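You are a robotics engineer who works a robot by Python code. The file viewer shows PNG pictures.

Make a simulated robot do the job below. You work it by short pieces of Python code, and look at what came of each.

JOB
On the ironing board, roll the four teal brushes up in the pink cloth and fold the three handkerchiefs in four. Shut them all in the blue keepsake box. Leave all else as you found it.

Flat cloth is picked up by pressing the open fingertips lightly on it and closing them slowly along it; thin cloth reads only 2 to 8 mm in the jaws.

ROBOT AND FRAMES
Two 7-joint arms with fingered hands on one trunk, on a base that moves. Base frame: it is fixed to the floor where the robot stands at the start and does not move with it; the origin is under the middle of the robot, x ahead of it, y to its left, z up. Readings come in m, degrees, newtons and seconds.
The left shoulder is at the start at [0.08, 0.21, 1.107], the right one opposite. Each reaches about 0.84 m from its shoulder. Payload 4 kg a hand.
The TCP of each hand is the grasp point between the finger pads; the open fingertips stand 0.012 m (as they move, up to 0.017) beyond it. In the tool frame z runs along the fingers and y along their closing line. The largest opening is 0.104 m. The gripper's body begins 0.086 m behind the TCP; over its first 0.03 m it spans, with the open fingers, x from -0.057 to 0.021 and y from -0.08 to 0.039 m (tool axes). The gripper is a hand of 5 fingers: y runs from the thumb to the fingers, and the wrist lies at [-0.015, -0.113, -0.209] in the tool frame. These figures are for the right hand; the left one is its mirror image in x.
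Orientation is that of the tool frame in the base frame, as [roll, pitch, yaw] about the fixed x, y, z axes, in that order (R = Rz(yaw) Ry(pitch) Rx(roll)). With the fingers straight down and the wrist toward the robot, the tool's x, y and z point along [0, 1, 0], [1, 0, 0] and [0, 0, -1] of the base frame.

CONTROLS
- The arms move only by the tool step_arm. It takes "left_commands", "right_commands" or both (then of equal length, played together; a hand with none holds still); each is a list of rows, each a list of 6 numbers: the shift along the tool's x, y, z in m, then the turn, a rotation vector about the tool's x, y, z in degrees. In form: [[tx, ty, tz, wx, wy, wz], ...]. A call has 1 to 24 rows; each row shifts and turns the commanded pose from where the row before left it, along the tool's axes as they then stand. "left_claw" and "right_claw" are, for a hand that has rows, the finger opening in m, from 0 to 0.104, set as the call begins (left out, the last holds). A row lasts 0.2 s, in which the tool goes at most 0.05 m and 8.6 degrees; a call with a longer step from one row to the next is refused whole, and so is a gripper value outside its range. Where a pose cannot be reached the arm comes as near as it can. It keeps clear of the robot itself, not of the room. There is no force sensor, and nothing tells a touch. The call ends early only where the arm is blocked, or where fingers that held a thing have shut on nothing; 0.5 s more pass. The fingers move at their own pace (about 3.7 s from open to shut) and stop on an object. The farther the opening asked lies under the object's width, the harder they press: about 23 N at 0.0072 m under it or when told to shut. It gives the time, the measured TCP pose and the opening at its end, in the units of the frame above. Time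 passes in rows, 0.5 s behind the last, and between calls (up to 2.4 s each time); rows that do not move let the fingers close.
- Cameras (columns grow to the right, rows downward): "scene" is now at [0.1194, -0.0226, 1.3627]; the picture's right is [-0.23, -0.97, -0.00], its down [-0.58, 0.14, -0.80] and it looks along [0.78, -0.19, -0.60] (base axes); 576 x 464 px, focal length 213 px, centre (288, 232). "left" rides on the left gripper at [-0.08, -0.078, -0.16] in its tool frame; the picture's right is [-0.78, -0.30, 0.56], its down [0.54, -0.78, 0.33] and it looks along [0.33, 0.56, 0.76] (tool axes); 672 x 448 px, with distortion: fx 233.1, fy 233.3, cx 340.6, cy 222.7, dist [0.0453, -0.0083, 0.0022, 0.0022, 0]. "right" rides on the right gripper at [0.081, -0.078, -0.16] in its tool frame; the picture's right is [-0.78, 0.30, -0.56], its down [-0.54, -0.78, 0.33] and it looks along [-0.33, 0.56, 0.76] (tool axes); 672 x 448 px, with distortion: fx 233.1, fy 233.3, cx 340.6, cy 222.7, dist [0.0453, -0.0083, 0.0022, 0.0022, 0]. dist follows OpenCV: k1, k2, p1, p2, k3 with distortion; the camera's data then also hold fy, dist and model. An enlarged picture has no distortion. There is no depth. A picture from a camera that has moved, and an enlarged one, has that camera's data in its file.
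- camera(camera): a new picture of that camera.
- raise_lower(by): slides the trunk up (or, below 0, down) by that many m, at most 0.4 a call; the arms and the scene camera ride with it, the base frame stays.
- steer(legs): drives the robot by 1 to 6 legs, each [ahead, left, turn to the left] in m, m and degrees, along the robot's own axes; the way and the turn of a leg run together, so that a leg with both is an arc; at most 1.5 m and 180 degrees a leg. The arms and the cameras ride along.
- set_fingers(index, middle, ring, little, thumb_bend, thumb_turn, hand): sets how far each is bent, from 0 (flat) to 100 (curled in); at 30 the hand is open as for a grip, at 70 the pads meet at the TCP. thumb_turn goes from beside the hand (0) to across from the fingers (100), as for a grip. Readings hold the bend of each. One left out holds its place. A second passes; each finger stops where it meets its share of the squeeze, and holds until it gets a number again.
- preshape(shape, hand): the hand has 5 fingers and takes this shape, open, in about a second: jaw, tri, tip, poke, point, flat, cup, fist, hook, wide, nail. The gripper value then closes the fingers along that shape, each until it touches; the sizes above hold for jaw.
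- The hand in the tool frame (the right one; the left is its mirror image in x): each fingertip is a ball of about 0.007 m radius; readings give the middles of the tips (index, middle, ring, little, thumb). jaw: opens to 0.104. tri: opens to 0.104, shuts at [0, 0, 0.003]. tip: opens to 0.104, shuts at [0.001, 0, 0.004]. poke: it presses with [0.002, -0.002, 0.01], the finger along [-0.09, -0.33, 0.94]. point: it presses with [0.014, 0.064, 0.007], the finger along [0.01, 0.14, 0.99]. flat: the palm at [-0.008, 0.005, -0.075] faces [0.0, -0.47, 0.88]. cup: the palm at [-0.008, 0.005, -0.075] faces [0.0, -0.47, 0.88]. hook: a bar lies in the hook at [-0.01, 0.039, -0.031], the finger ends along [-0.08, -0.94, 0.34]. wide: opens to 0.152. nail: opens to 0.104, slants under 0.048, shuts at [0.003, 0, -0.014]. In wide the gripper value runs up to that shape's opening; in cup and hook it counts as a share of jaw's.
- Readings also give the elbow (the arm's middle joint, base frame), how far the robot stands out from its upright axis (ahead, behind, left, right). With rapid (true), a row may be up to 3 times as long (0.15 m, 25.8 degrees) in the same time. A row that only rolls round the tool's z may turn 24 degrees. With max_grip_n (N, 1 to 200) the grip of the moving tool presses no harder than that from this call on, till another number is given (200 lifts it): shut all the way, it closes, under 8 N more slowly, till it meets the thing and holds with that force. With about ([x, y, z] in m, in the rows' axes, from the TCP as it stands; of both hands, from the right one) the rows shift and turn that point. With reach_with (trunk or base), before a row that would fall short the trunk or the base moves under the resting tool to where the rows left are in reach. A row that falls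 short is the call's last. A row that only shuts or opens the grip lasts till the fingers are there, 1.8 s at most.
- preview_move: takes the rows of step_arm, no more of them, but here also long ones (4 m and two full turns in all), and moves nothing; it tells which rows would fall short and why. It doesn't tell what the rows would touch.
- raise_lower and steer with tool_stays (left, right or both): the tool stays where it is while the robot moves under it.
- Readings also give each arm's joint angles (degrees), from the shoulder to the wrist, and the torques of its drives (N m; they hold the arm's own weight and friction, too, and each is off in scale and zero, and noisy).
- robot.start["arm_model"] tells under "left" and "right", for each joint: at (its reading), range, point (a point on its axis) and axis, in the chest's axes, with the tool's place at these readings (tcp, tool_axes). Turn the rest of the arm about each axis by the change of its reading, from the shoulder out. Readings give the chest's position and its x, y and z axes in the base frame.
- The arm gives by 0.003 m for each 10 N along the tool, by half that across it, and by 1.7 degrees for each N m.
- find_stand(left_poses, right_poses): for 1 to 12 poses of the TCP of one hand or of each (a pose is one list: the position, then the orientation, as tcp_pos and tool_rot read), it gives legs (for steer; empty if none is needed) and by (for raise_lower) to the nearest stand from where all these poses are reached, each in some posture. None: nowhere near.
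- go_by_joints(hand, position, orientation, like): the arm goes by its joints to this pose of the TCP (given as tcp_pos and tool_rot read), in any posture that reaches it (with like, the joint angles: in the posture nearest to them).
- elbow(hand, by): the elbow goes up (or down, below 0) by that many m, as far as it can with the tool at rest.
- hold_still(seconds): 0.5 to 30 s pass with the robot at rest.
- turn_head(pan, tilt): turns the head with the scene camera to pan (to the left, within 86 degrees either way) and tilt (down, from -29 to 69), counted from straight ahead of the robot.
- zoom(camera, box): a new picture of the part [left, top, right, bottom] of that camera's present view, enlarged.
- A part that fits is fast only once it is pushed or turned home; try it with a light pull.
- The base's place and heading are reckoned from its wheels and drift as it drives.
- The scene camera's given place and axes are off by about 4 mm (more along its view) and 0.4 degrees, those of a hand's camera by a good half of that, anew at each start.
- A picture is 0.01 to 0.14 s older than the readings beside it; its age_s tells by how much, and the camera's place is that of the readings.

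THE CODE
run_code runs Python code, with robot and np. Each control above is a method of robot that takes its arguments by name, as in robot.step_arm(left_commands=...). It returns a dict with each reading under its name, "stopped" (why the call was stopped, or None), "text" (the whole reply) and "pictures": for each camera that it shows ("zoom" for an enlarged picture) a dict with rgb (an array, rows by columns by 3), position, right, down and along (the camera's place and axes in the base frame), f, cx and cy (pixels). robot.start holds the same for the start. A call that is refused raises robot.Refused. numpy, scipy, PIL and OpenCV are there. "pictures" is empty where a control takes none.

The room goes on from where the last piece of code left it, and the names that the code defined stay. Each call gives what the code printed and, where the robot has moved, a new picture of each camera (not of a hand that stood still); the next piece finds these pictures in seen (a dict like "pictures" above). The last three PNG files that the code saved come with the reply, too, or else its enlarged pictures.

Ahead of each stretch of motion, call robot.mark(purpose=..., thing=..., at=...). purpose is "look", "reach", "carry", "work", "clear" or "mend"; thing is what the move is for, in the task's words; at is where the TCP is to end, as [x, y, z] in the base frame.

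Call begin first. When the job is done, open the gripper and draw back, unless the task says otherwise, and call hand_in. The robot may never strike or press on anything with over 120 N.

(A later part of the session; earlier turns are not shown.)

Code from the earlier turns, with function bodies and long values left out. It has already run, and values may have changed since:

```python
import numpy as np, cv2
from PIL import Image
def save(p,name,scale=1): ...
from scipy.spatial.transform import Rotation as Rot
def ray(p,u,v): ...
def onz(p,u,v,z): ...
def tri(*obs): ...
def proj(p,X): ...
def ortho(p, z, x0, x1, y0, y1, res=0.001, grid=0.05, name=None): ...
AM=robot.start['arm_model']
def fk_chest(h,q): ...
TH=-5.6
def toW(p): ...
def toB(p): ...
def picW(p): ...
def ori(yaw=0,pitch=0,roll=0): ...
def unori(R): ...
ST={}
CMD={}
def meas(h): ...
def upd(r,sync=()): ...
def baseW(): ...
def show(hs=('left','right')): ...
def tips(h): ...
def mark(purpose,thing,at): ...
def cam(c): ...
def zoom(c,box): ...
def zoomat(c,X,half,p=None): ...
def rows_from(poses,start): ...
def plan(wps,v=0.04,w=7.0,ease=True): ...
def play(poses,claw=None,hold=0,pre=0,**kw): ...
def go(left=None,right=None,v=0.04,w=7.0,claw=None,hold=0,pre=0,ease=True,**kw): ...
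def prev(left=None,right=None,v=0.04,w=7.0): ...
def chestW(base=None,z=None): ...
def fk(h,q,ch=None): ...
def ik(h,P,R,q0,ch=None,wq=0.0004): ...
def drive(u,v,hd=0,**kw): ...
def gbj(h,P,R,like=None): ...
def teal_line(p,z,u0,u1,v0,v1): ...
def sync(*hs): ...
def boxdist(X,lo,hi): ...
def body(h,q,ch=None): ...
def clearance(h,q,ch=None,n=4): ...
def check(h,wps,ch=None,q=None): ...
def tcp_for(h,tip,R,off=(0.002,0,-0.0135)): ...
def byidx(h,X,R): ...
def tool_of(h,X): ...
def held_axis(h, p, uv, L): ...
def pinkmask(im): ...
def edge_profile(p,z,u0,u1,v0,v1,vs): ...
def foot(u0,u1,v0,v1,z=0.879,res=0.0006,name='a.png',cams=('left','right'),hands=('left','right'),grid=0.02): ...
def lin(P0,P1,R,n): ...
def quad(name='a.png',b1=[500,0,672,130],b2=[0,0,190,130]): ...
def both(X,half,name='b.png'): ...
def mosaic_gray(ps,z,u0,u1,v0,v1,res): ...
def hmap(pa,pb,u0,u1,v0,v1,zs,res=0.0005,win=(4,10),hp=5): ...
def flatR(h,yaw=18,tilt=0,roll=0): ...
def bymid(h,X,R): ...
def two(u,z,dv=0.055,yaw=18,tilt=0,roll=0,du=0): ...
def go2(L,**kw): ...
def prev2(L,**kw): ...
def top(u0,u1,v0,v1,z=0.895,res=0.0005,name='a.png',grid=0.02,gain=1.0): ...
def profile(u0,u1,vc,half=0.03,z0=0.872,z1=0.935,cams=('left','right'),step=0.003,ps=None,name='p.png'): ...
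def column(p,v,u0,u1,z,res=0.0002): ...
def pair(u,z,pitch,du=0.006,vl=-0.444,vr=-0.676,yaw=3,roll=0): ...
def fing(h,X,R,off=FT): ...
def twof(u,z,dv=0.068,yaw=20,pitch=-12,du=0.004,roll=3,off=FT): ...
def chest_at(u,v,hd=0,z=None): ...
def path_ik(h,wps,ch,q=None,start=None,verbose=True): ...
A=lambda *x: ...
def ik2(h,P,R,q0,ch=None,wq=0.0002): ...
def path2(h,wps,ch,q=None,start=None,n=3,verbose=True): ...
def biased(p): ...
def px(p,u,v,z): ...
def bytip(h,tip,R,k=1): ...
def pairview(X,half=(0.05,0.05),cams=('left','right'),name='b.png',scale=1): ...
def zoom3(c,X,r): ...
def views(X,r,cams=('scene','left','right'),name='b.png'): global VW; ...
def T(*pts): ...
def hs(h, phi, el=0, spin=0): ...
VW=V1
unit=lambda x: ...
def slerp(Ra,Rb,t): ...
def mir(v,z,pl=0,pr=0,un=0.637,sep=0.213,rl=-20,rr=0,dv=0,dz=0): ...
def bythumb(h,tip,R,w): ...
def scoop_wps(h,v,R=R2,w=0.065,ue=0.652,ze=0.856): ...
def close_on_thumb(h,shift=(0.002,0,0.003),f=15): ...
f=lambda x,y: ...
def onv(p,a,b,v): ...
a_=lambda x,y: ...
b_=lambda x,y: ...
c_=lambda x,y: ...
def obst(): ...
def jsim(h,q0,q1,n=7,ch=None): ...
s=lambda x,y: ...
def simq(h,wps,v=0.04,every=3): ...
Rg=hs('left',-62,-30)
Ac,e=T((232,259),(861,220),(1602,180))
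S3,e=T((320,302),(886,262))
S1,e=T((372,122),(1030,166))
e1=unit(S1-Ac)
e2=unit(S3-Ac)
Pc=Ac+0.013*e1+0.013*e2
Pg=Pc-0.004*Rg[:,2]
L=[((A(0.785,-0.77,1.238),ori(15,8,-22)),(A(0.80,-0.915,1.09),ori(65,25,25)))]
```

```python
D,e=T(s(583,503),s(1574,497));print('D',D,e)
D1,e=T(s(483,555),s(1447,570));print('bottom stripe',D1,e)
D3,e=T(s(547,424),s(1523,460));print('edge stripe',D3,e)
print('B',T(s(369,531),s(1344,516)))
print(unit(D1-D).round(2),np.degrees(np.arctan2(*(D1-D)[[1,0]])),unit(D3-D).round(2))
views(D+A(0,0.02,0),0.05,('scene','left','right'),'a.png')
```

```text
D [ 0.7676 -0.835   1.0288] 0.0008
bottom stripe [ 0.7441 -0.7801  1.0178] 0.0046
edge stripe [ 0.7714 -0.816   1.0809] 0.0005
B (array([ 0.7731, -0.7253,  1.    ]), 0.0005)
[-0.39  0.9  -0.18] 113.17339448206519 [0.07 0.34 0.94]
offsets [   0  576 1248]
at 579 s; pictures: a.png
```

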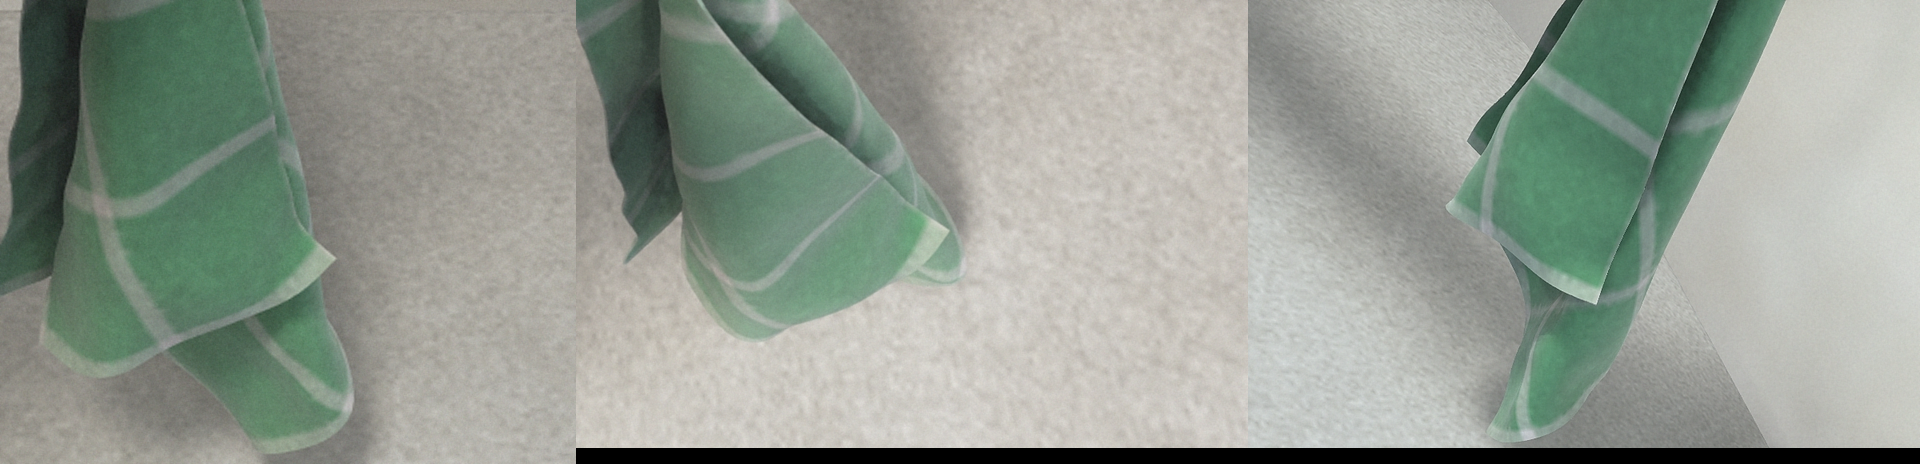

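```python
import inspect
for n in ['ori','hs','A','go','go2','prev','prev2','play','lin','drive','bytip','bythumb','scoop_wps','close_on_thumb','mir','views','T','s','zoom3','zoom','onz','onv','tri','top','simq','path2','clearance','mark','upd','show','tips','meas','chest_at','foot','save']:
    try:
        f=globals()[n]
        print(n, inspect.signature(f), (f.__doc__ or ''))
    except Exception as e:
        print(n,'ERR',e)
show()
```

```text
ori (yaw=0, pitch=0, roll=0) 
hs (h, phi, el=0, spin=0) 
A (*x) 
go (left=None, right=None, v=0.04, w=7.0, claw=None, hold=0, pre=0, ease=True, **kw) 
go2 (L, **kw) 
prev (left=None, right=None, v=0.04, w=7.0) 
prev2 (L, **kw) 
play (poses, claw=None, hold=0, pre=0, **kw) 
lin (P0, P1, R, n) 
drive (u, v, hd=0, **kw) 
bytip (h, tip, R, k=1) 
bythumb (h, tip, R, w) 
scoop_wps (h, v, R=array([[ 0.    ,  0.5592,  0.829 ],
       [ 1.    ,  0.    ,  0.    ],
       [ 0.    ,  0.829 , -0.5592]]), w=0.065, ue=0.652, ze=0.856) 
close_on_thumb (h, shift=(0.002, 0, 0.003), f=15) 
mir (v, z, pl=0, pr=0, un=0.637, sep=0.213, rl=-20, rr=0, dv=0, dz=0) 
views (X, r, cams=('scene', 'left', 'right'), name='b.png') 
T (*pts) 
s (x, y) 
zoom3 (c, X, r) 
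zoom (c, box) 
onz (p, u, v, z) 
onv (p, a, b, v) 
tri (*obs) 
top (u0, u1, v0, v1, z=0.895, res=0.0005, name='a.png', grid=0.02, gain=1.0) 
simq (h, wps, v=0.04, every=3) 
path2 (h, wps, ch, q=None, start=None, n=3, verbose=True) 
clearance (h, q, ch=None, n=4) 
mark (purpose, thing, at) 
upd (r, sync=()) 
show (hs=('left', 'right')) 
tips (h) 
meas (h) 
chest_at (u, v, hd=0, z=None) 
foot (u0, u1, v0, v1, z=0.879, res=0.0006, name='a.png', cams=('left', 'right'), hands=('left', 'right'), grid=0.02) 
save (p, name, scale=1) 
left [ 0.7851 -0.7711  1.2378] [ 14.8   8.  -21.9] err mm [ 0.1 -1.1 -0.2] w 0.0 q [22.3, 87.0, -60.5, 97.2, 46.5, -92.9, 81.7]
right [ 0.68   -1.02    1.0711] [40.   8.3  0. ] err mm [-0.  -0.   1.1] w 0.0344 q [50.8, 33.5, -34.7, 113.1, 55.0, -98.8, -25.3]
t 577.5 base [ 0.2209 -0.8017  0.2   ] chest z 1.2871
at 579 s; pictures: none, as the robot has not moved
```

```python
print(ori(0,0,0)); print(hs('right',0,-10,180)); print(hs('right',0,0,0)); print(hs('left',0,0,0))
views(A(0.775,-0.79,1.1),0.2)
```

```text
[[ 0.  1.  0.]
 [ 1.  0.  0.]
 [ 0.  0. -1.]]
[[-0.1736 -0.      0.9848]
 [-0.      1.      0.    ]
 [-0.9848 -0.     -0.1736]]
[[ 0.  0.  1.]
 [ 0. -1.  0.]
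 [ 1.  0. -0.]]
[[-0.  0.  1.]
 [ 0.  1. -0.]
 [-1.  0. -0.]]
offsets [   0  576 1248]
at 579 s; pictures: b.png
```

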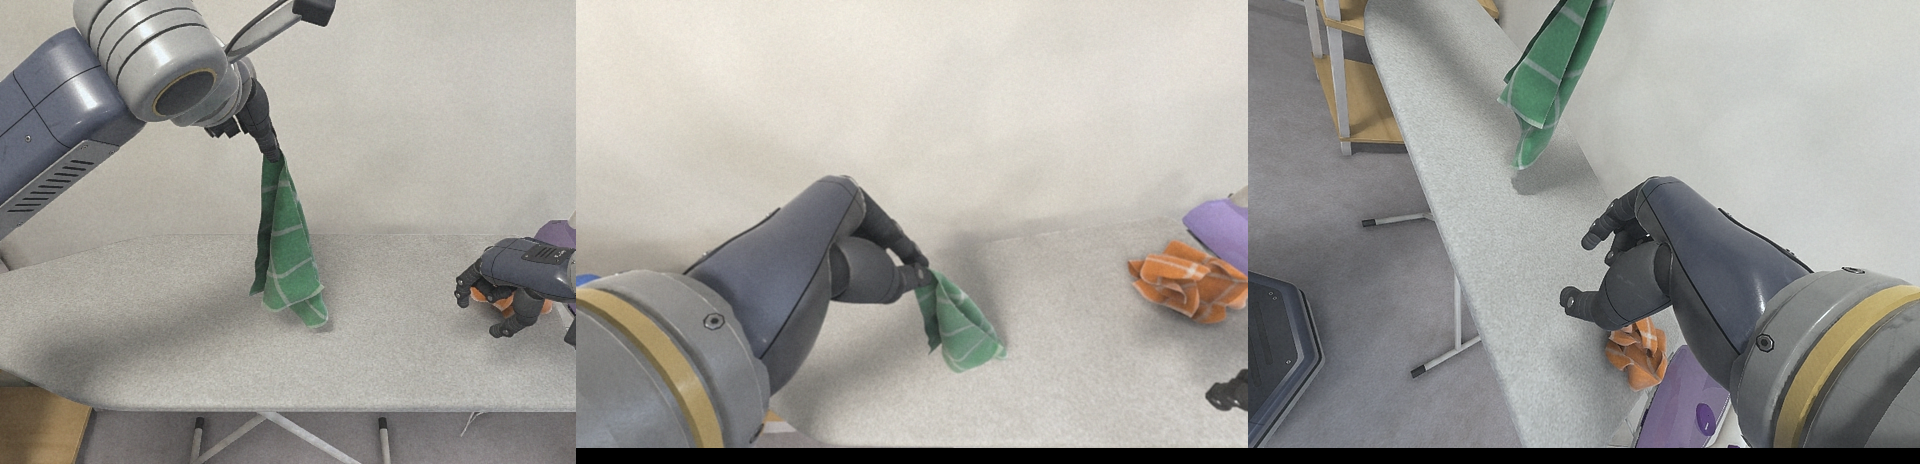

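```python
LW=[(A(0.80,-0.78,1.245),ori(-40,5,-22)),(A(0.815,-0.79,1.25),ori(-95,0,-22))]
RW=[(A(0.66,-0.93,1.07),slerp(CMD['right'][1],hs('right',0,-10,180),0.5)),(A(0.665,-0.80,1.055),hs('right',0,-10,180))]
prev(LW,RW)
simq('left',LW);simq('right',RW)
print(robot.start['arm_model']['right'])
```

```text
18 rows; left hand would fall short: row 16, 17 (row 16: joint 4 at its end (1 is at the shoulder); short by 0.003 m and 6.0 degrees; no clear posture reaches the last pose from here; it does with the base 0.1 m ahead and 0.0 to the left; it does with the tool turned by [-6.0, -29.0, 0.0] degrees about the base axes; with reach_with the robot looks for a place from which the rows are in reach)
left fingertips at the last pose, as now bent (base frame): [[0.73, -0.867, 1.247], [0.763, -0.869, 1.302], [0.782, -0.871, 1.302], [0.794, -0.872, 1.301], [0.735, -0.859, 1.246]]
right fingertips at the last pose, as now bent (base frame): [[0.59, -0.836, 1.055], [0.539, -0.86, 1.071], [0.534, -0.863, 1.089], 
Traceback (most recent call last):
  File "code6", line 107, in f
    p,r_,_=fk(h,q,ch);return np.r_[(p-P)*10,Rot.from_matrix(R.T@r_).as_rotvec()*3,(q-q0)*wq]
           ~~^^^^^^^^
  File "code6", line 103, in fk
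    c,Rc=ch or chestW();P,R,pts,axs=fk_chest(h,q);return c+Rc@P,Rc@R,c+pts@Rc.T
               ~~~~~~^^
  File "code6", line 100, in chestW
    return toW(ST['chest position']),RW.T@np.array(ST['chest axes']).T
           ~~~^^^^^^^^^^^^^^^^^^^^^^
  File "code6", line 7, in toW
    def toW(p): return RW.T@np.array(p,float)
                       ^^^^
AttributeError: 'list' object has no attribute 'T'
at 579 s; pictures: scene
```

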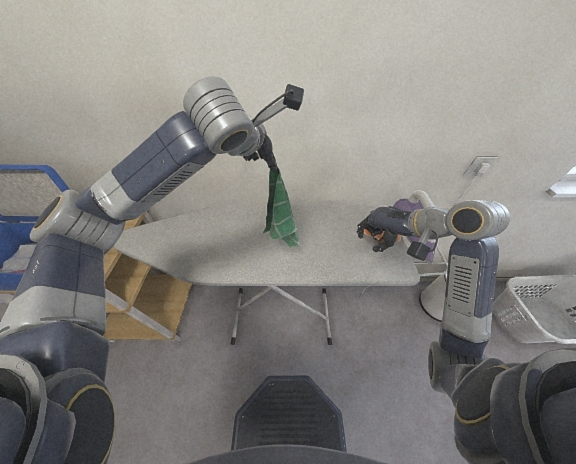

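```python
print(TH)
RW=Rot.from_euler('z',-5.6,degrees=True).as_matrix()
show()
print('LW' in globals())
print(chestW())
for j in robot.start['arm_model']['right']['joints'] if 'joints' in robot.start['arm_model']['right'] else []: print(j)
```

```text
-5.6
left [ 0.7851 -0.7711  1.2378] [ 14.8   8.  -21.9] err mm [ 0.1 -1.1 -0.2] w 0.0 q [22.3, 87.0, -60.5, 97.2, 46.5, -92.9, 81.7]
right [ 0.68   -1.02    1.0711] [40.   8.3  0. ] err mm [-0.  -0.   1.1] w 0.0344 q [50.8, 33.5, -34.7, 113.1, 55.0, -98.8, -25.3]
t 577.5 base [ 0.2209 -0.8017  0.2   ] chest z 1.2871
True
(array([ 0.2257, -0.8009,  1.2871]), array([[ 1.    , -0.0014,  0.0026],
       [ 0.0014,  1.    , -0.0003],
       [-0.0026,  0.0004,  1.    ]]))
at 579 s; pictures: none, as the robot has not moved
```

```python
print(AM['right']['range'])
for (bu,bv) in [(0.221,-0.802),(0.29,-0.762)]:
    ch=chest_at(bu,bv,0)
    print('base',bu,bv)
    for uA in ([0.76] if bu<0.25 else [0.80,0.83]):
        vA=bv-0.03
        lw=[(A(uA,vA,1.24),ori(-40,5,-22)),(A(uA,vA,1.24),ori(-100,0,-22))]
        D=A(uA-0.057,vA+0.03,1.03)
        rw=[(A(0.66,-0.95,1.07),slerp(CMD['right'][1],hs('right',0,-10,180),0.5)),(D+A(-0.04,0,0.02),hs('right',0,-10,180)),(D+A(0.012,0,0.013),hs('right',0,-10,180))]
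        path2('left',lw,ch,start=CMD['left']);path2('right',rw,ch,start=CMD['right'])
```

```text
[[-107.0, 107.0], [-66.0, 124.0], [-147.0, 147.0], [2.0, 147.0], [-164.0, 164.0], [-115.0, 115.0], [-172.0, 172.0]]
base 0.221 -0.802
   left [ 0.76  -0.832  1.24 ] e 0.0 margin 33 q [ 17.  82. -49.  77.  80. -82.  19.] el [ 0.58 -0.49  1.23] [(0.273, 'hand', 'wall')]
   left [ 0.76  -0.832  1.24 ] e 0.0031 margin 1 q [ -13.  104.  -90.    3.  134. -113.  -62.] el [ 0.59 -0.64  1.36] [(0.185, 'wrist', 'wall')]
   right [ 0.66 -0.95  1.07] e 0.0 margin 14 q [ 71.  -0. -63. 133.  35. -78. -74.] el [ 0.28 -1.01  0.99] [(0.199, 'hand', 'board')]
   right [ 0.663 -0.802  1.05 ] e 0.0 margin 26 q [  30.  -26.  -45.  121.   39.  -35. -140.] el [ 0.17 -0.95  1.02] [(0.165, 'hand', 'board')]
   right [ 0.715 -0.802  1.043] e 0.0 margin 34 q [  36.  -12.  -53.  112.   37.  -33. -129.] el [ 0.23 -0.98  1.  ] [(0.129, 'cam', 'board')]
base 0.29 -0.762
   left [ 0.8   -0.792  1.24 ] e 0.0 margin 36 q [ 22.  83. -53.  84.  83. -79.  24.] el [ 0.64 -0.43  1.24] [(0.233, 'hand', 'wall')]
   left [ 0.8   -0.792  1.24 ] e 0.0001 margin 9 q [  -2.  103.  -85.   26.  135. -106.  -52.] el [ 0.67 -0.54  1.35] [(0.141, 'wrist', 'wall')]
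   right [ 0.66 -0.95  1.07] e 0.0001 margin 4 q [ 40. -13.  -9. 143.  51. -89. -89.] el [ 0.3  -0.92  1.  ] [(0.199, 'hand', 'board')]
   right [ 0.703 -0.762  1.05 ] e 0.0 margin 23 q [  12.  -28.  -33.  124.   36.  -28. -135.] el [ 0.22 -0.95  1.03] [(0.142, 'cam', 'board')]
   right [ 0.755 -0.762  1.043] e 0.0 margin 30 q [  17.  -16.  -37.  117.   35.  -30. -128.] el [ 0.28 -0.95  1.  ] [(0.104, 'cam', 'board')]
   left [ 0.83  -0.792  1.24 ] e 0.0 margin 36 q [ 19.  84. -52.  76.  83. -79.  19.] el [ 0.65 -0.44  1.24] [(0.203, 'hand', 'wall')]
   left [ 0.83  -0.792  1.24 ] e 0.0039 margin 1 q [ -13.  104.  -90.    3.  134. -113.  -62.] el [ 0.66 -0.6   1.36] [(0.116, 'wrist', 'wall')]
   right [ 0.66 -0.95  1.07] e 0.0001 margin 4 q [ 40. -13.  -9. 143.  51. -89. -89.] el [ 0.3  -0.92  1.  ] [(0.199, 'hand', 'board')]
   right [ 0.733 -0.762  1.05 ] e 0.0 margin 26 q [  15.  -21.  -36.  121.   34.  -30. -129.] el [ 0.25 -0.95  1.01] [(0.122, 'cam', 'board')]
   right [ 0.785 -0.762  1.043] e 0.0 margin 35 q [  18.   -8.  -38.  112.   34.  -30. -122.] el [ 0.31 -0.96  0.99] [(0.09, 'cam', 'board')]
at 579 s; pictures: none, as the robot has not moved
```

```python
lw=[(A(0.775,-0.785,1.236),ori(-35,6,-21)),(A(0.765,-0.80,1.234),ori(-88,8,-18))]
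rw=[(A(0.675,-0.95,1.07),slerp(CMD['right'][1],hs('right',0,-10,180),0.5)),(A(0.655,-0.81,1.05),hs('right',0,-10,180))]
prev(lw,rw)
simq('left',lw);simq('right',rw)
path2('left',lw,chestW(),start=CMD['left'])
```

```text
17 rows; every row is in reach
left fingertips at the last pose, as now bent (base frame): [[0.68, -0.873, 1.231], [0.709, -0.863, 1.287], [0.728, -0.862, 1.288], [0.741, -0.862, 1.288], [0.684, -0.865, 1.229]]
right fingertips at the last pose, as now bent (base frame): [[0.579, -0.845, 1.049], [0.528, -0.87, 1.066], [0.523, -0.872, 1.084], [0.518, -0.873, 1.096], [0.574, -0.895, 1.049]]
   [ 23.  86. -60.  96.  48. -91.  79.] 0.0 [ 0.571 -0.457  1.258]
   [ 26.  83. -56.  93.  60. -82.  56.] 0.0 [ 0.561 -0.443  1.241]
   [ 26.  81. -52.  84.  74. -80.  30.] 0.0 [ 0.562 -0.448  1.23 ]
   [ 21.  81. -48.  72.  86. -83.   5.] 0.0 [ 0.571 -0.468  1.229]
   [ 15.  84. -45.  57.  95. -92. -19.] 0.0 [ 0.585 -0.499  1.241]
   [   7.   89.  -44.   40.  100. -102.  -40.] 0.0 [ 0.598 -0.537  1.266]
   [   6.   90.  -44.   38.  100. -104.  -43.] 0.0 [ 0.599 -0.544  1.27 ]
  worst (0.213, 'wrist', 'wall')
   [ 51.  33. -35. 114.  54. -98. -28.] 0.0 [ 0.387 -1.132  1.026]
   [ 53.  23. -41. 123.  46. -90. -43.] 0.0 [ 0.355 -1.1    1.005]
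   [ 54.   7. -47. 130.  37. -79. -66.] 0.0 [ 0.305 -1.037  0.988]
   [ 48. -14. -46. 132.  32. -64. -98.] 0.0 [ 0.236 -0.956  0.999]
   [  34.  -27.  -41.  127.   38.  -44. -131.] 0.0 [ 0.172 -0.939  1.026]
   [  27.  -28.  -40.  122.   42.  -35. -143.] 0.0 [ 0.161 -0.953  1.029]
  worst (0.166, 'hand', 'board')
   left [ 0.775 -0.785  1.236] e 0.0 margin 34 q [ 24.  80. -49.  79.  79. -81.  19.] el [ 0.57 -0.46  1.22] [(0.263, 'hand', 'wall')]
   left [ 0.765 -0.8    1.234] e 0.0 margin 22 q [ 12. 100. -78.  38. 134. -93. -48.] el [ 0.59 -0.51  1.33] [(0.213, 'wrist', 'wall')]
at 579 s; pictures: scene
```

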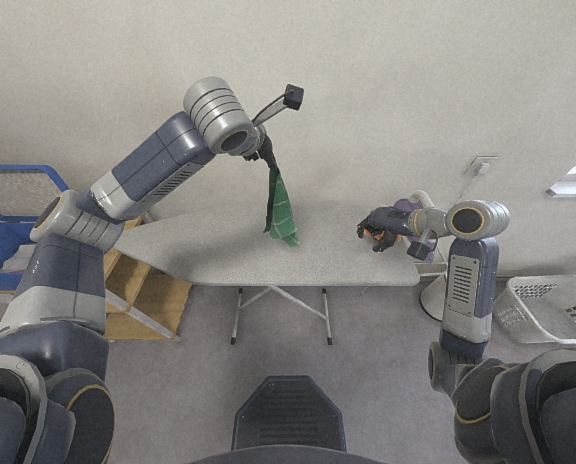

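```python
mark('reach','green handkerchief',A(0.655,-0.81,1.05))
r=go(lw,rw,claw={'right':0.042},hold=2);show()
views(A(0.72,-0.79,1.04),0.1)
```

```text
left [ 0.7654 -0.8006  1.2343] [-88.2   8.1 -17.8] err mm [ 0.4 -0.6  0.3] w 0.0 q [6.4, 89.6, -44.6, 38.6, 100.9, -103.3, -43.0]
right [ 0.6545 -0.8095  1.0498] [ 89.8  -0.1 -80. ] err mm [-0.5  0.5 -0.2] w 0.04 q [15.5, -24.4, -34.0, 123.0, 37.5, -31.2, -134.4]
t 583.9 base [ 0.2209 -0.8017  0.2   ] chest z 1.2863
offsets [   0  576 1248]
at 584 s; pictures: scene, right, left, b.png
```

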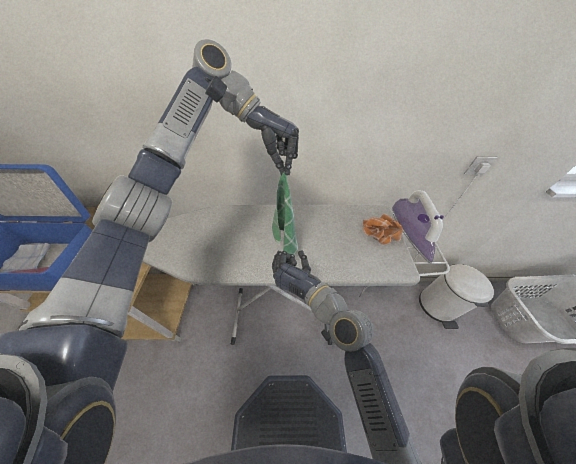

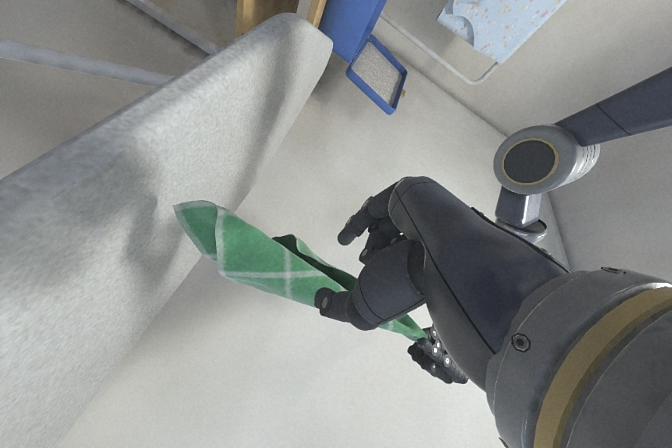

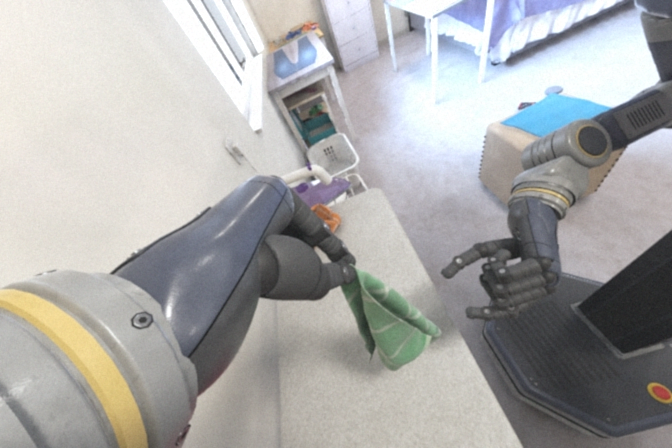

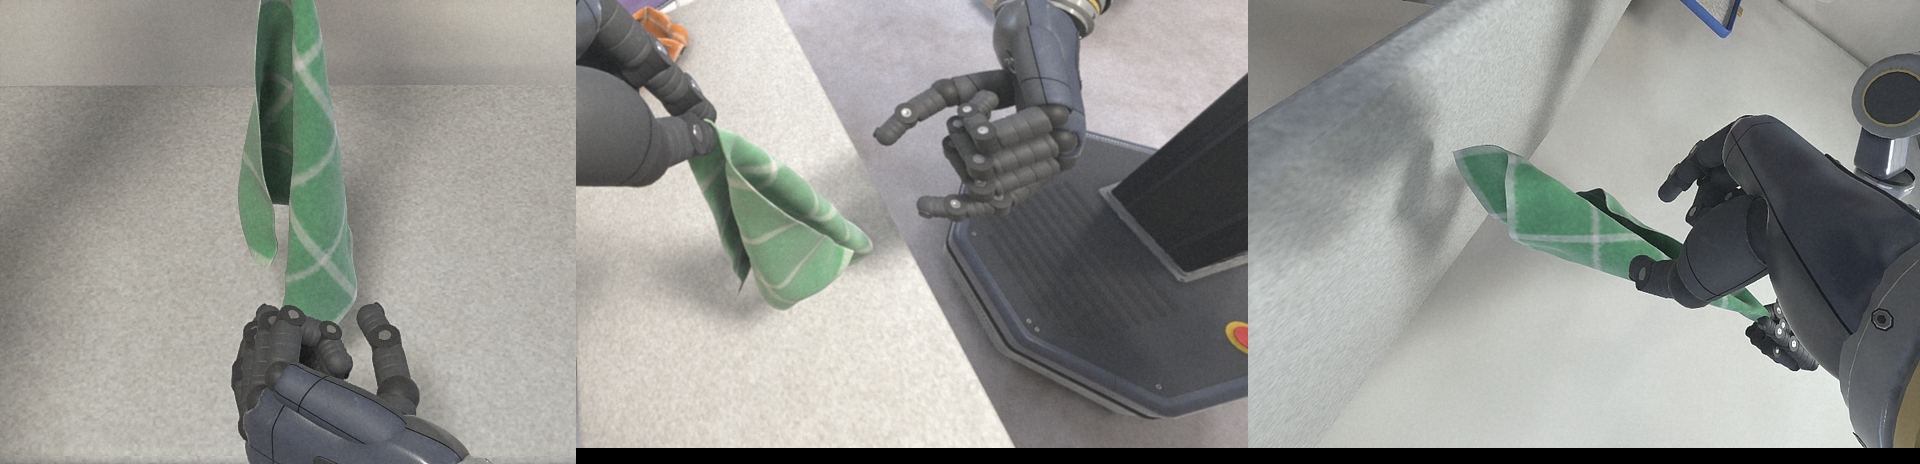

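```python
views(A(0.76,-0.79,1.03),0.07)
```

```text
offsets [   0  576 1248]
at 586 s; pictures: b.png
```

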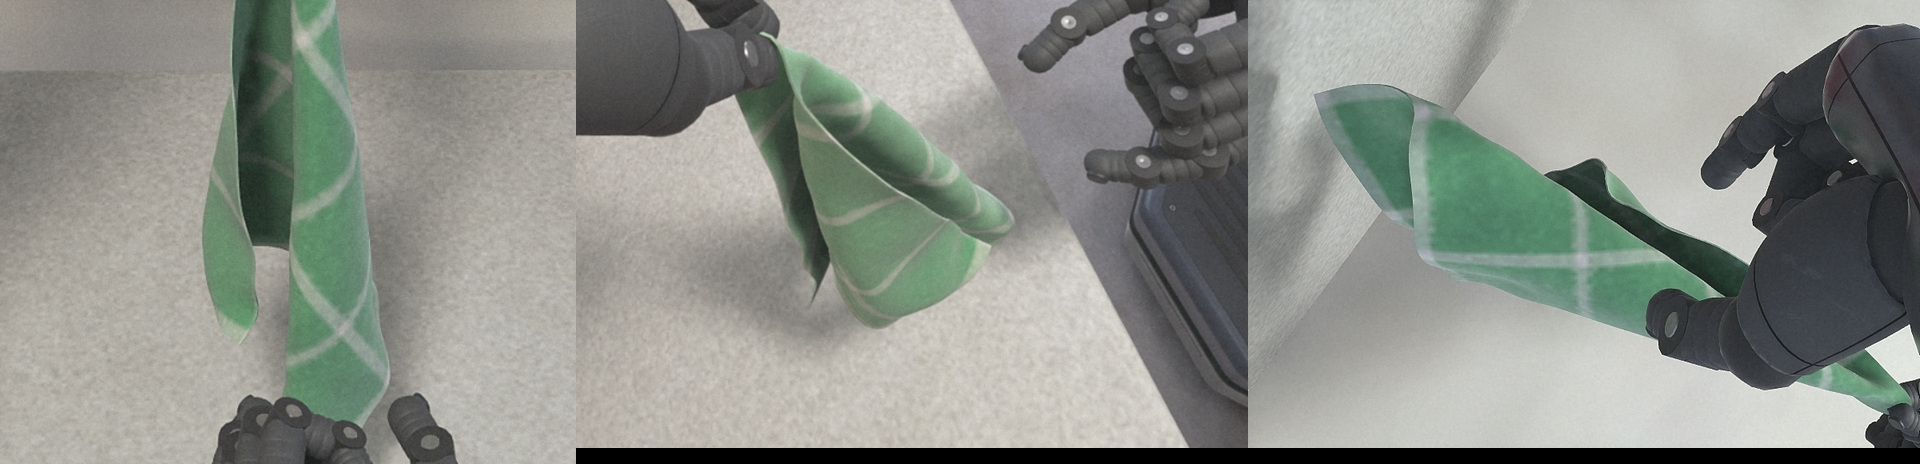

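```python
print(T((243,342),(992,244)))
print(T((243,342),(992,244),(1546,173)))
print(T((992,244),(1546,173)))
views(A(0.72,-0.78,1.02),0.035)
```

```text
(array([ 0.717 , -0.7727,  1.0225]), 0.0001)
(array([ 0.7245, -0.7768,  0.9984]), 0.01)
(array([ 0.7169, -0.7818,  0.9922]), 0.0035)
offsets [   0  576 1248]
at 586 s; pictures: b.png
```

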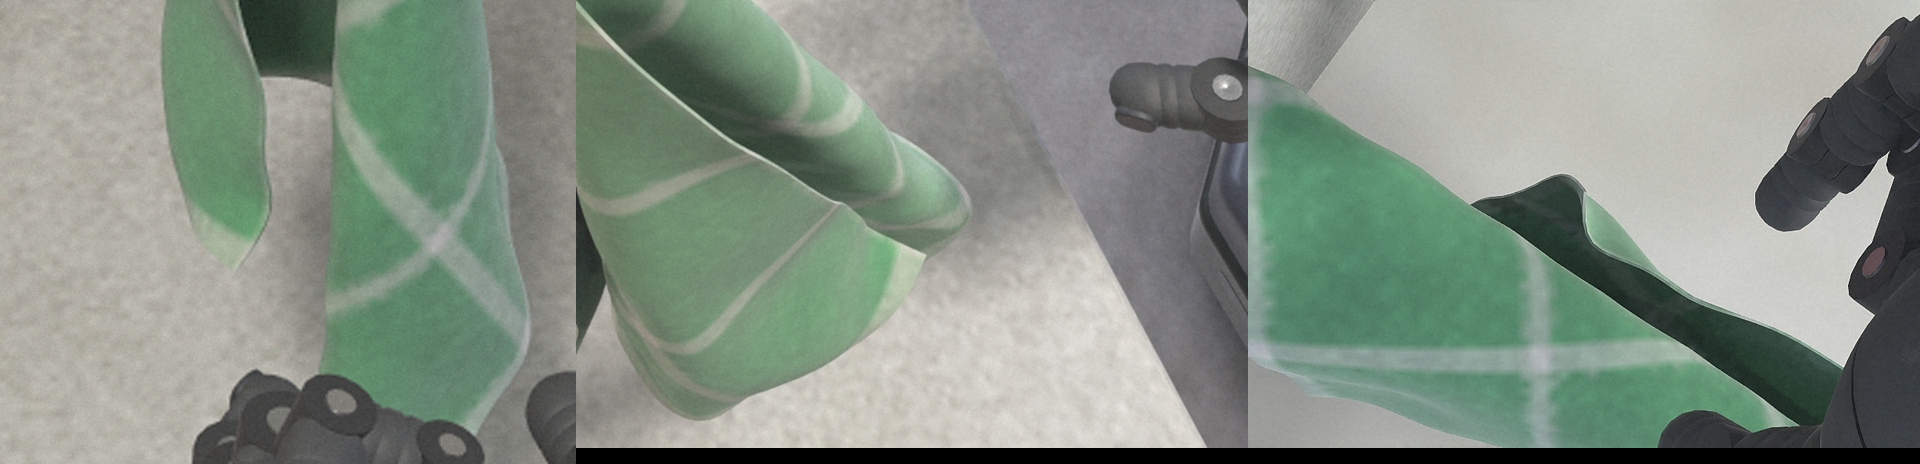

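```python
print(T((236,271),(926,254),(1586,191)))
zs,off=VW
def ray(p,x,y):
    d=np.array(p['along'])+np.array(p['right'])*(x-p['cx'])/p['f']+np.array(p['down'])*(y-p['cy'])/p['f']
    return toW(p['position']),toW(d/np.linalg.norm(d))
def curve(ia,ca,ib,cb,n=200):
    # for each point of polyline ca (image ia) find best match on polyline cb (image ib)
    zs,off=VW
    cb=np.array(cb,float);t=np.linspace(0,len(cb)-1,n);pb=np.c_[np.interp(t,range(len(cb)),cb[:,0]),np.interp(t,range(len(cb)),cb[:,1])]
    out=[]
    for x,y in ca:
        o,d=ray(zs[ia],x-off[ia],y);best=(9,None)
        for xb,yb in pb:
            o2,d2=ray(zs[ib],xb-off[ib],yb)
            M=np.c_[d,-d2];st=np.linalg.lstsq(M,o2-o,rcond=None)[0];p1=o+d*st[0];p2=o2+d2*st[1];e=np.linalg.norm(p1-p2)
            if e<best[0]: best=(e,(p1+p2)/2)
        print((x,y),best[1].round(4),round(best[0],4));out.append(best[1])
    return out
# hanging edge: left image vs right image
curve(1,[(900,243),(866,228),(842,202),(790,172),(735,143),(680,100),(620,45)],2,[(1586,191),(1583,215),(1591,245),(1620,260),(1660,280),(1700,303),(1770,327),(1842,368)])
print('vs scene')
curve(1,[(900,243),(866,228),(842,202),(790,172),(735,143),(680,100)],0,[(236,271),(262,235),(270,205),(264,150),(264,110),(255,55),(238,0)])
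print('bottom edge')
curve(1,[(915,280),(895,315),(860,348),(800,380),(745,398),(705,419)],2,[(1586,191),(1577,180),(1563,175),(1545,182),(1520,196),(1490,198),(1473,205)])
print('fold')
curve(0,[(335,0),(333,150),(328,300),(322,370)],2,[(1248,68),(1350,130),(1473,205),(1560,258),(1700,345),(1820,425)])
```

```text
(array([ 0.7177, -0.7714,  1.017 ]), 0.0024)
(900, 243) [ 0.7944 -0.7025  1.0205] 0.0001
(866, 228) [ 0.8011 -0.7023  1.0445] 0.0
(842, 202) [ 0.8039 -0.6989  1.0865] 0.0
(790, 172) [ 0.8105 -0.6992  1.1057] 0.0058
(735, 143) [ 0.8173 -0.701   1.1094] 0.0163
(680, 100) [ 0.8232 -0.7043  1.1135] 0.0289
(620, 45) [ 0.8293 -0.7086  1.1188] 0.0443
vs scene
(900, 243) [ 0.7945 -0.7018  1.0241] 0.0
(866, 228) [ 0.8011 -0.7033  1.0397] 0.0
(842, 202) [ 0.804  -0.7004  1.08  ] 0.0
(790, 172) [ 0.8103 -0.7026  1.0852] 0.0102
(735, 143) [ 0.8173 -0.7067  1.0824] 0.0218
(680, 100) [ 0.8224 -0.7119  1.0838] 0.0361
bottom edge
(915, 280) [ 0.7937 -0.6967  1.0052] 0.0
(895, 315) [ 0.8012 -0.6899  1.0069] 0.0
(860, 348) [ 0.812  -0.6846  1.0062] 0.0
(800, 380) [ 0.8288 -0.681   1.0029] 0.0
(745, 398) [ 0.8445 -0.6812  0.9929] 0.0
(705, 419) [ 0.8558 -0.6779  0.9913] 0.0017
fold
(335, 0) [ 0.8023 -0.7181  1.0926] 0.0
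(333, 150) [ 0.793  -0.7183  1.0583] 0.0
(328, 300) [ 0.7864 -0.7174  1.0165] 0.0
(322, 370) [ 0.7848 -0.716   0.9932] 0.0
at 586 s; pictures: none, as the robot has not moved
```

```python
import linecache,re
src=None
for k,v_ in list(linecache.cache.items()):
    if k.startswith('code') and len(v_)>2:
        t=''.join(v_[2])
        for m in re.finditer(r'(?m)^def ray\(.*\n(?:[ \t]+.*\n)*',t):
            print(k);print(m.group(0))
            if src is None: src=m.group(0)
```

```text
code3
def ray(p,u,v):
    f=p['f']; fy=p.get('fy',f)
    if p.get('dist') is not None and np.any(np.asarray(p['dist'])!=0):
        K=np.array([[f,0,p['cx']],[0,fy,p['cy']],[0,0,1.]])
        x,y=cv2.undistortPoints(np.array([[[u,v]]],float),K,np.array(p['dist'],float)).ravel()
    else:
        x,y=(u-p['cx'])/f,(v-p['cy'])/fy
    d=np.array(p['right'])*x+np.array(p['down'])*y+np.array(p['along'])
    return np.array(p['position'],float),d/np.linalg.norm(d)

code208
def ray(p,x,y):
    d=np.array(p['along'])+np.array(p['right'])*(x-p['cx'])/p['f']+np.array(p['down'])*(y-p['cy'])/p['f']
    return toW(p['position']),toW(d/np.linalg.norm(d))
at 586 s; pictures: none, as the robot has not moved
```

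```python
exec(src)
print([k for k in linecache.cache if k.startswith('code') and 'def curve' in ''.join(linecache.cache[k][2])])
print(T((236,271),(926,254),(1586,191)))
curve(1,[(900,243),(866,228),(842,202)],2,[(1586,191),(1583,215),(1591,245),(1620,260),(1660,280),(1700,303),(1770,327),(1842,368)])
print('vs scene')
curve(1,[(900,243),(866,228),(842,202)],0,[(236,271),(262,235),(270,205),(264,150),(264,110),(255,55),(238,0)])
print('bottom edge')
curve(1,[(915,280),(895,315),(860,348),(800,380),(745,398),(705,419)],2,[(1586,191),(1577,180),(1563,175),(1545,182),(1520,196),(1490,198),(1473,205)])
print('fold')
_=curve(0,[(335,0),(333,150),(328,300),(322,370)],2,[(1248,68),(1350,130),(1473,205),(1560,258),(1700,345),(1820,425)])
tips('right')
```

```text
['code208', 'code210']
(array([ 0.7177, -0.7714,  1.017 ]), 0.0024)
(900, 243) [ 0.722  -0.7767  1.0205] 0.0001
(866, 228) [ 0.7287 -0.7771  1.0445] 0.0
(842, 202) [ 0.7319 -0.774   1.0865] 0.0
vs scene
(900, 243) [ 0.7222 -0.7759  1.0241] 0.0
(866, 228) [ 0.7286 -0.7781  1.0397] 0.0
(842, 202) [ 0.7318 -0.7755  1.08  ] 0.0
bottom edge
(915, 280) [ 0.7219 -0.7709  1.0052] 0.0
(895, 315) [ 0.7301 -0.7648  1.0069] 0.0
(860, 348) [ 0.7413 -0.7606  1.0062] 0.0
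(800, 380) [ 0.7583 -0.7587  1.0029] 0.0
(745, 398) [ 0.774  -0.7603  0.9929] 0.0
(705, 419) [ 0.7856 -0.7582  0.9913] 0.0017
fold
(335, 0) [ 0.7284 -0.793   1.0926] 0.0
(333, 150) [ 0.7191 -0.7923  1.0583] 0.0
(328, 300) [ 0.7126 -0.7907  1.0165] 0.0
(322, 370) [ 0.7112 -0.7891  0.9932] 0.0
at 586 s; pictures: none, as the robot has not moved
```

```python
print(np.round(ST['right_fingertips'],4))
Rg=hs('right',-8,-12,180)
w1=[bytip('right',p,Rg,4) for p in ([0.685,-0.783,1.022],[0.705,-0.781,1.014],[0.722,-0.7825,1.014],[0.737,-0.783,1.018])]
for p,_ in w1: print(p.round(3))
rr=prev(None,w1)
if 'every row is in reach' in rr['text']:
    mark('reach','green handkerchief',w1[-1][0])
    go(None,w1,v=[0.03,0.015,0.008,0.008]);show()
    views(A(0.73,-0.775,1.025),0.045)
```

```text
[[ 0.0007  0.0281  0.0039]
 [-0.0081 -0.0036 -0.0468]
 [-0.0251 -0.0073 -0.0548]
 [-0.0362 -0.0086 -0.0621]
 [-0.0002 -0.0293  0.0025]]
[ 0.687 -0.754  1.022]
[ 0.707 -0.752  1.014]
[ 0.724 -0.753  1.014]
[ 0.739 -0.754  1.018]
5 rows; every row is in reach
right fingertips at the last pose, as now bent (base frame): [[0.672, -0.796, 1.017], [0.618, -0.816, 1.036], [0.613, -0.817, 1.054], [0.608, -0.817, 1.066], [0.658, -0.851, 1.018]]
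left [ 0.7655 -0.8005  1.2342] [-88.1   8.  -17.8] err mm [ 0.5 -0.5  0.2] w 0.0 q [6.5, 89.5, -44.6, 39.0, 100.9, -103.2, -42.8]
right [ 0.7387 -0.7537  1.0182] [ 81.9  -0.1 -78. ] err mm [ 0.1 -0.1 -0.1] w 0.04 q [-1.4, 2.7, -38.2, 101.8, -22.8, -25.5, -58.8]
t 589.5 base [ 0.2209 -0.8017  0.2   ] chest z 1.2866
offsets [   0  576 1248]
at 590 s; pictures: scene, right, b.png
```

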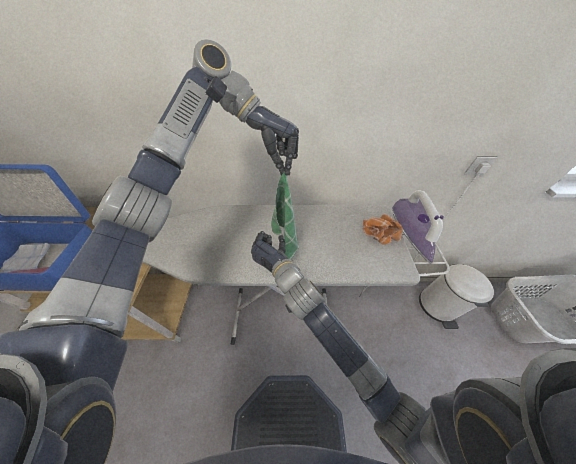

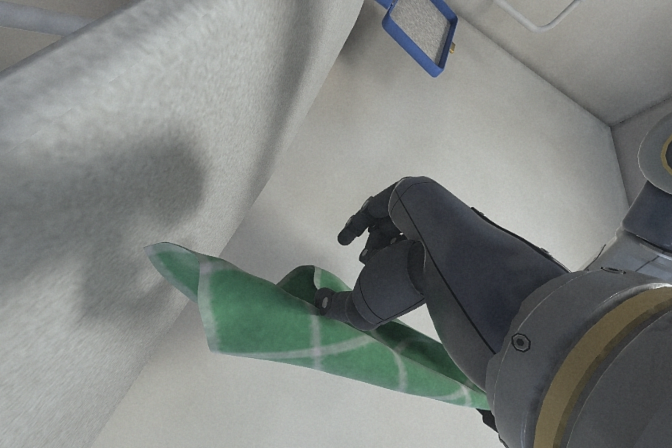

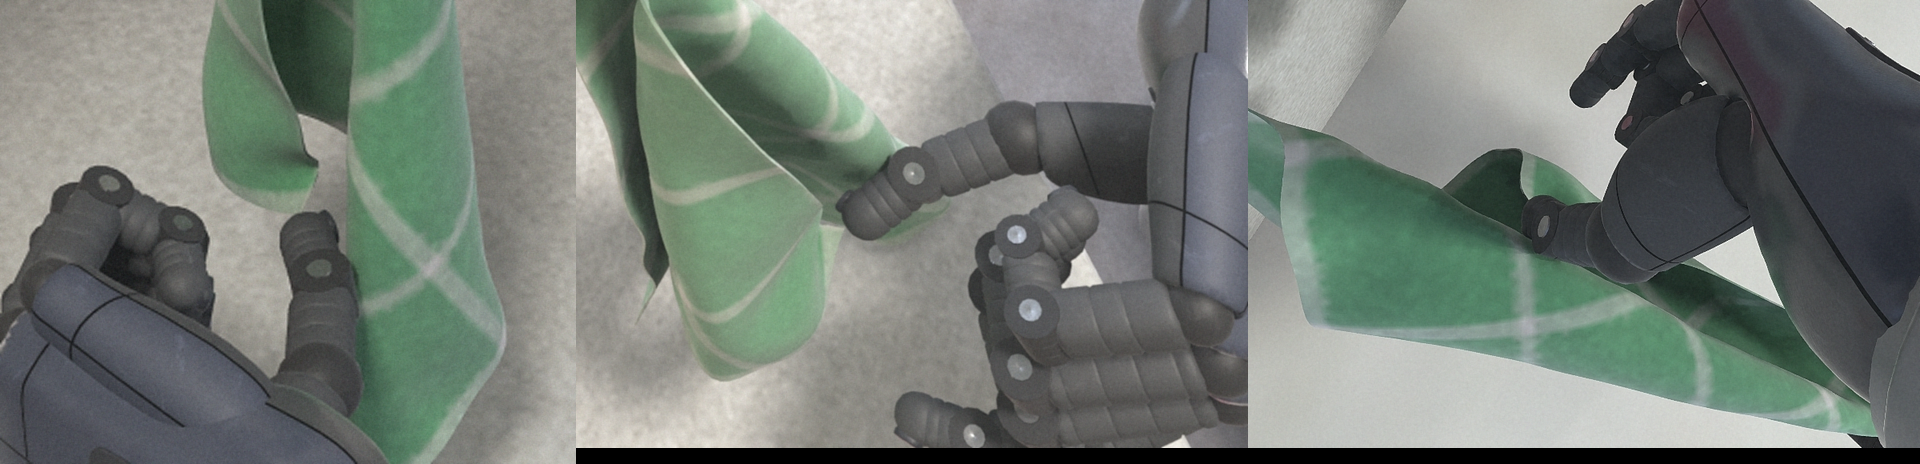

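```python
mark('mend','green handkerchief',A(0.715,-0.763,1.016))
w1=[bytip('right',p,Rg,4) for p in ([0.716,-0.781,1.018],[0.706,-0.786,1.017],[0.712,-0.792,1.016])]
go(None,w1,v=0.008,hold=2);show(['right'])
views(A(0.73,-0.775,1.025),0.045)
```

```text
right [ 0.7141 -0.7624  1.0167] [ 82.   -0.2 -78.1] err mm [0.5 0.3 0.4] w 0.04 q [-1.9, -3.5, -36.6, 105.9, -23.1, -24.1, -62.3]
t 591.4 base [ 0.2209 -0.8017  0.2   ] chest z 1.2866
offsets [   0  576 1248]
at 592 s; pictures: scene, right, b.png
```

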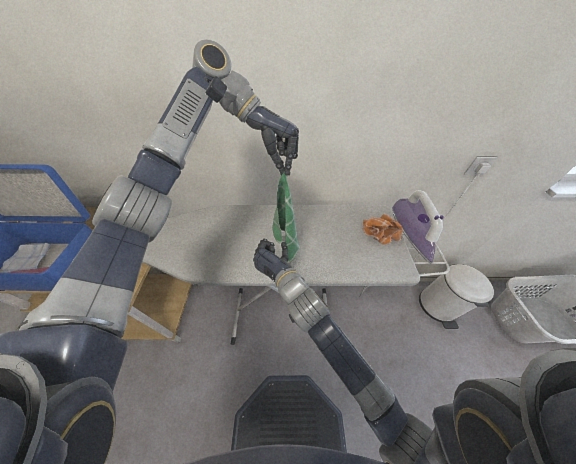

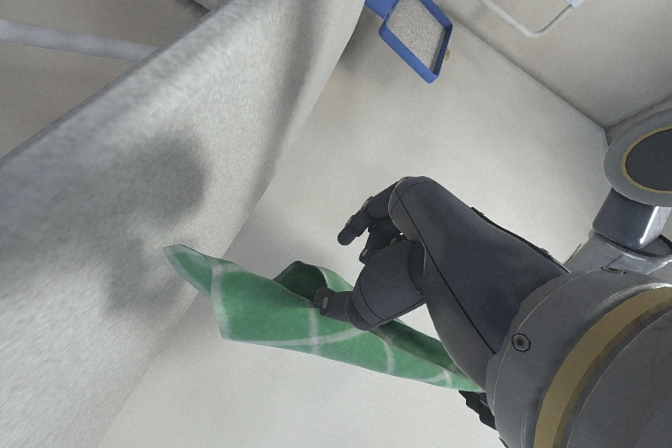

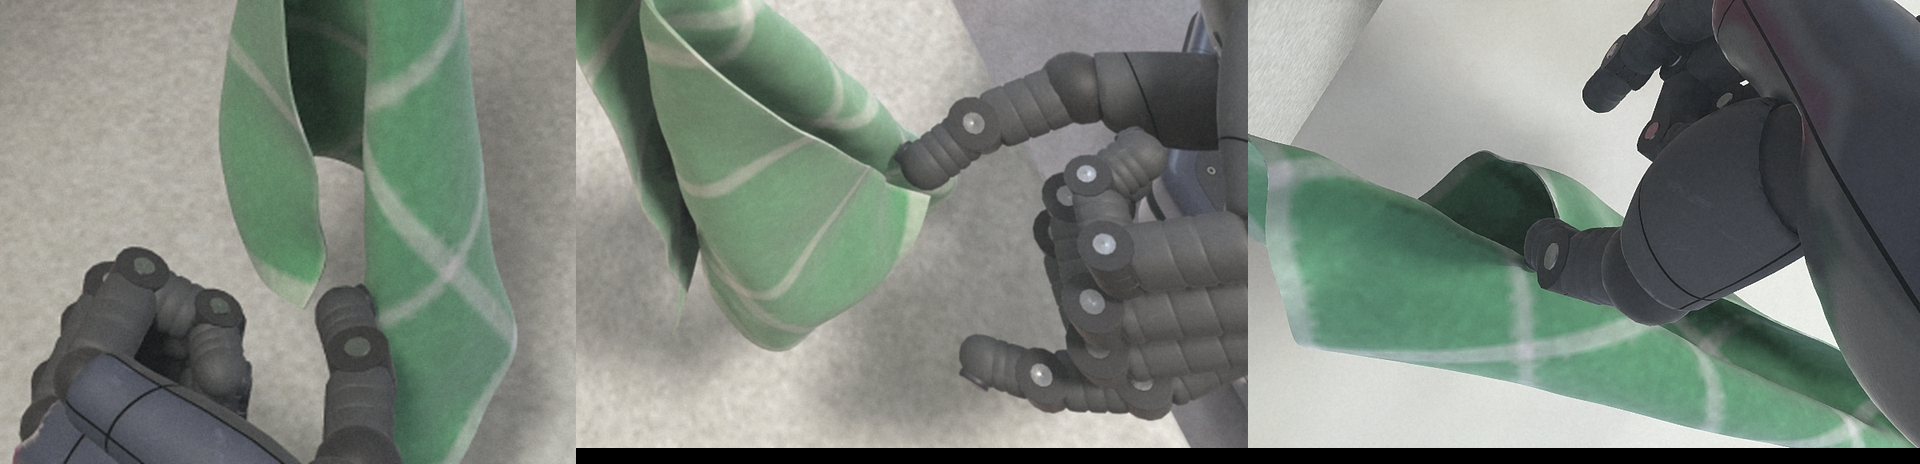

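```python
print('tip',T((305,309),(929,195)))
print('thumb',T((345,308),(925,163)), CMD['right'][0]+CMD['right'][1]@np.array(ST['right_fingertips'][4]))
_=curve(0,[(316,288),(325,255),(321,220),(317,175)],1,[(929,195),(905,189),(888,182),(878,170),(830,143),(780,122),(740,92)])
_=curve(1,[(925,215),(912,245),(880,285),(830,320)],2,[(1525,163),(1505,160),(1485,151),(1462,162),(1440,183),(1418,197)])
views(A(0.72,-0.785,1.018),0.025)
```

```text
tip (array([ 0.7153, -0.7808,  1.0211]), 0.0013)
thumb (array([ 0.7125, -0.7905,  1.0245]), 0.0002) [ 0.712 -0.792  1.016]
(316, 288) [ 0.7182 -0.7825  1.0257] 0.0001
(325, 255) [ 0.7241 -0.785   1.0323] 0.0001
(321, 220) [ 0.7266 -0.7842  1.0439] 0.0001
(317, 175) [ 0.7281 -0.7835  1.0603] 0.0001
(925, 215) [ 0.7178 -0.7857  0.978 ] 0.0
(912, 245) [ 0.7265 -0.7775  0.9813] 0.0
(880, 285) [ 0.7424 -0.7683  0.9854] 0.0
(830, 320) [ 0.7629 -0.7629  0.9876] 0.0
offsets [   0  576 1248]
at 592 s; pictures: b.png
```

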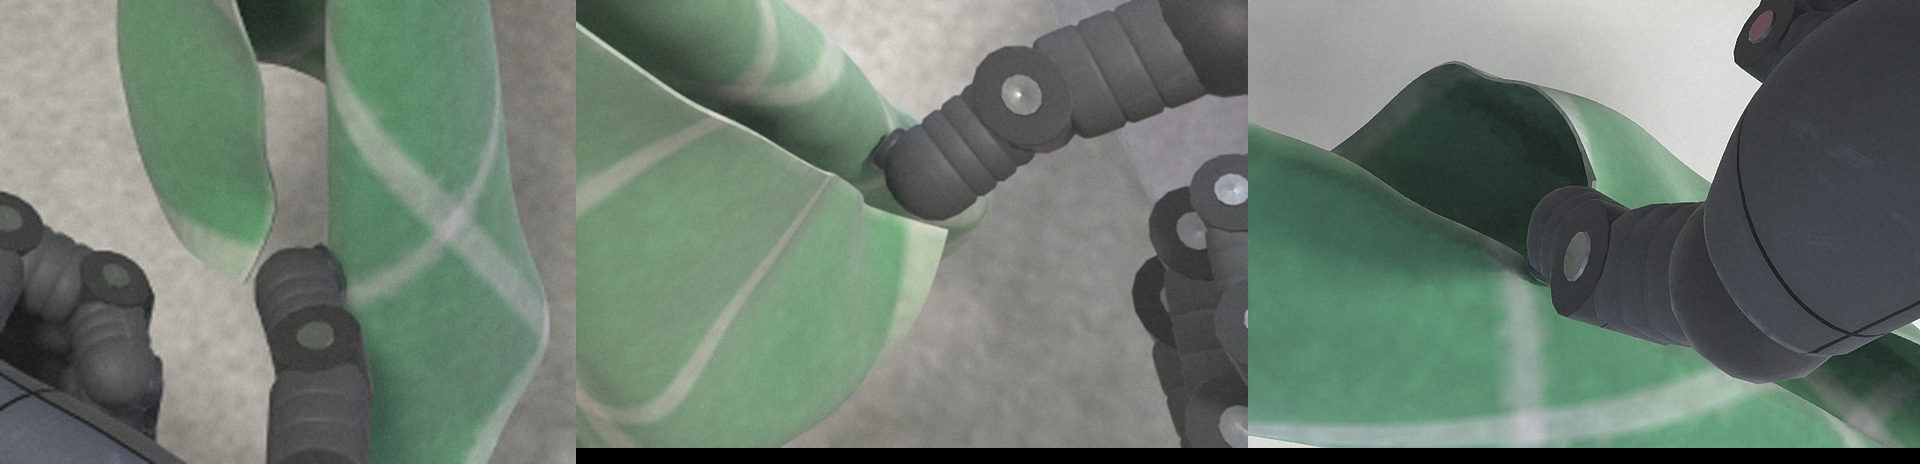

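```python
mark('reach','green handkerchief',A(0.737,-0.758,1.014))
Rg=hs('right',-12,-12,180)
w1=[bytip('right',p,Rg,4) for p in ([0.715,-0.793,1.006],[0.730,-0.791,1.003],[0.735,-0.788,1.013])]
go(None,w1,v=0.007,hold=1);show(['right'])
views(A(0.73,-0.785,1.018),0.03)
```

```text
right [ 0.7381 -0.7584  1.0132] [ 77.7  -0.2 -77.9] err mm [-0.5  0.4 -0.1] w 0.04 q [-2.4, 3.0, -39.9, 100.6, -36.3, -28.4, -45.1]
t 593.7 base [ 0.2209 -0.8017  0.2   ] chest z 1.2866
offsets [   0  576 1248]
at 594 s; pictures: scene, right, b.png
```

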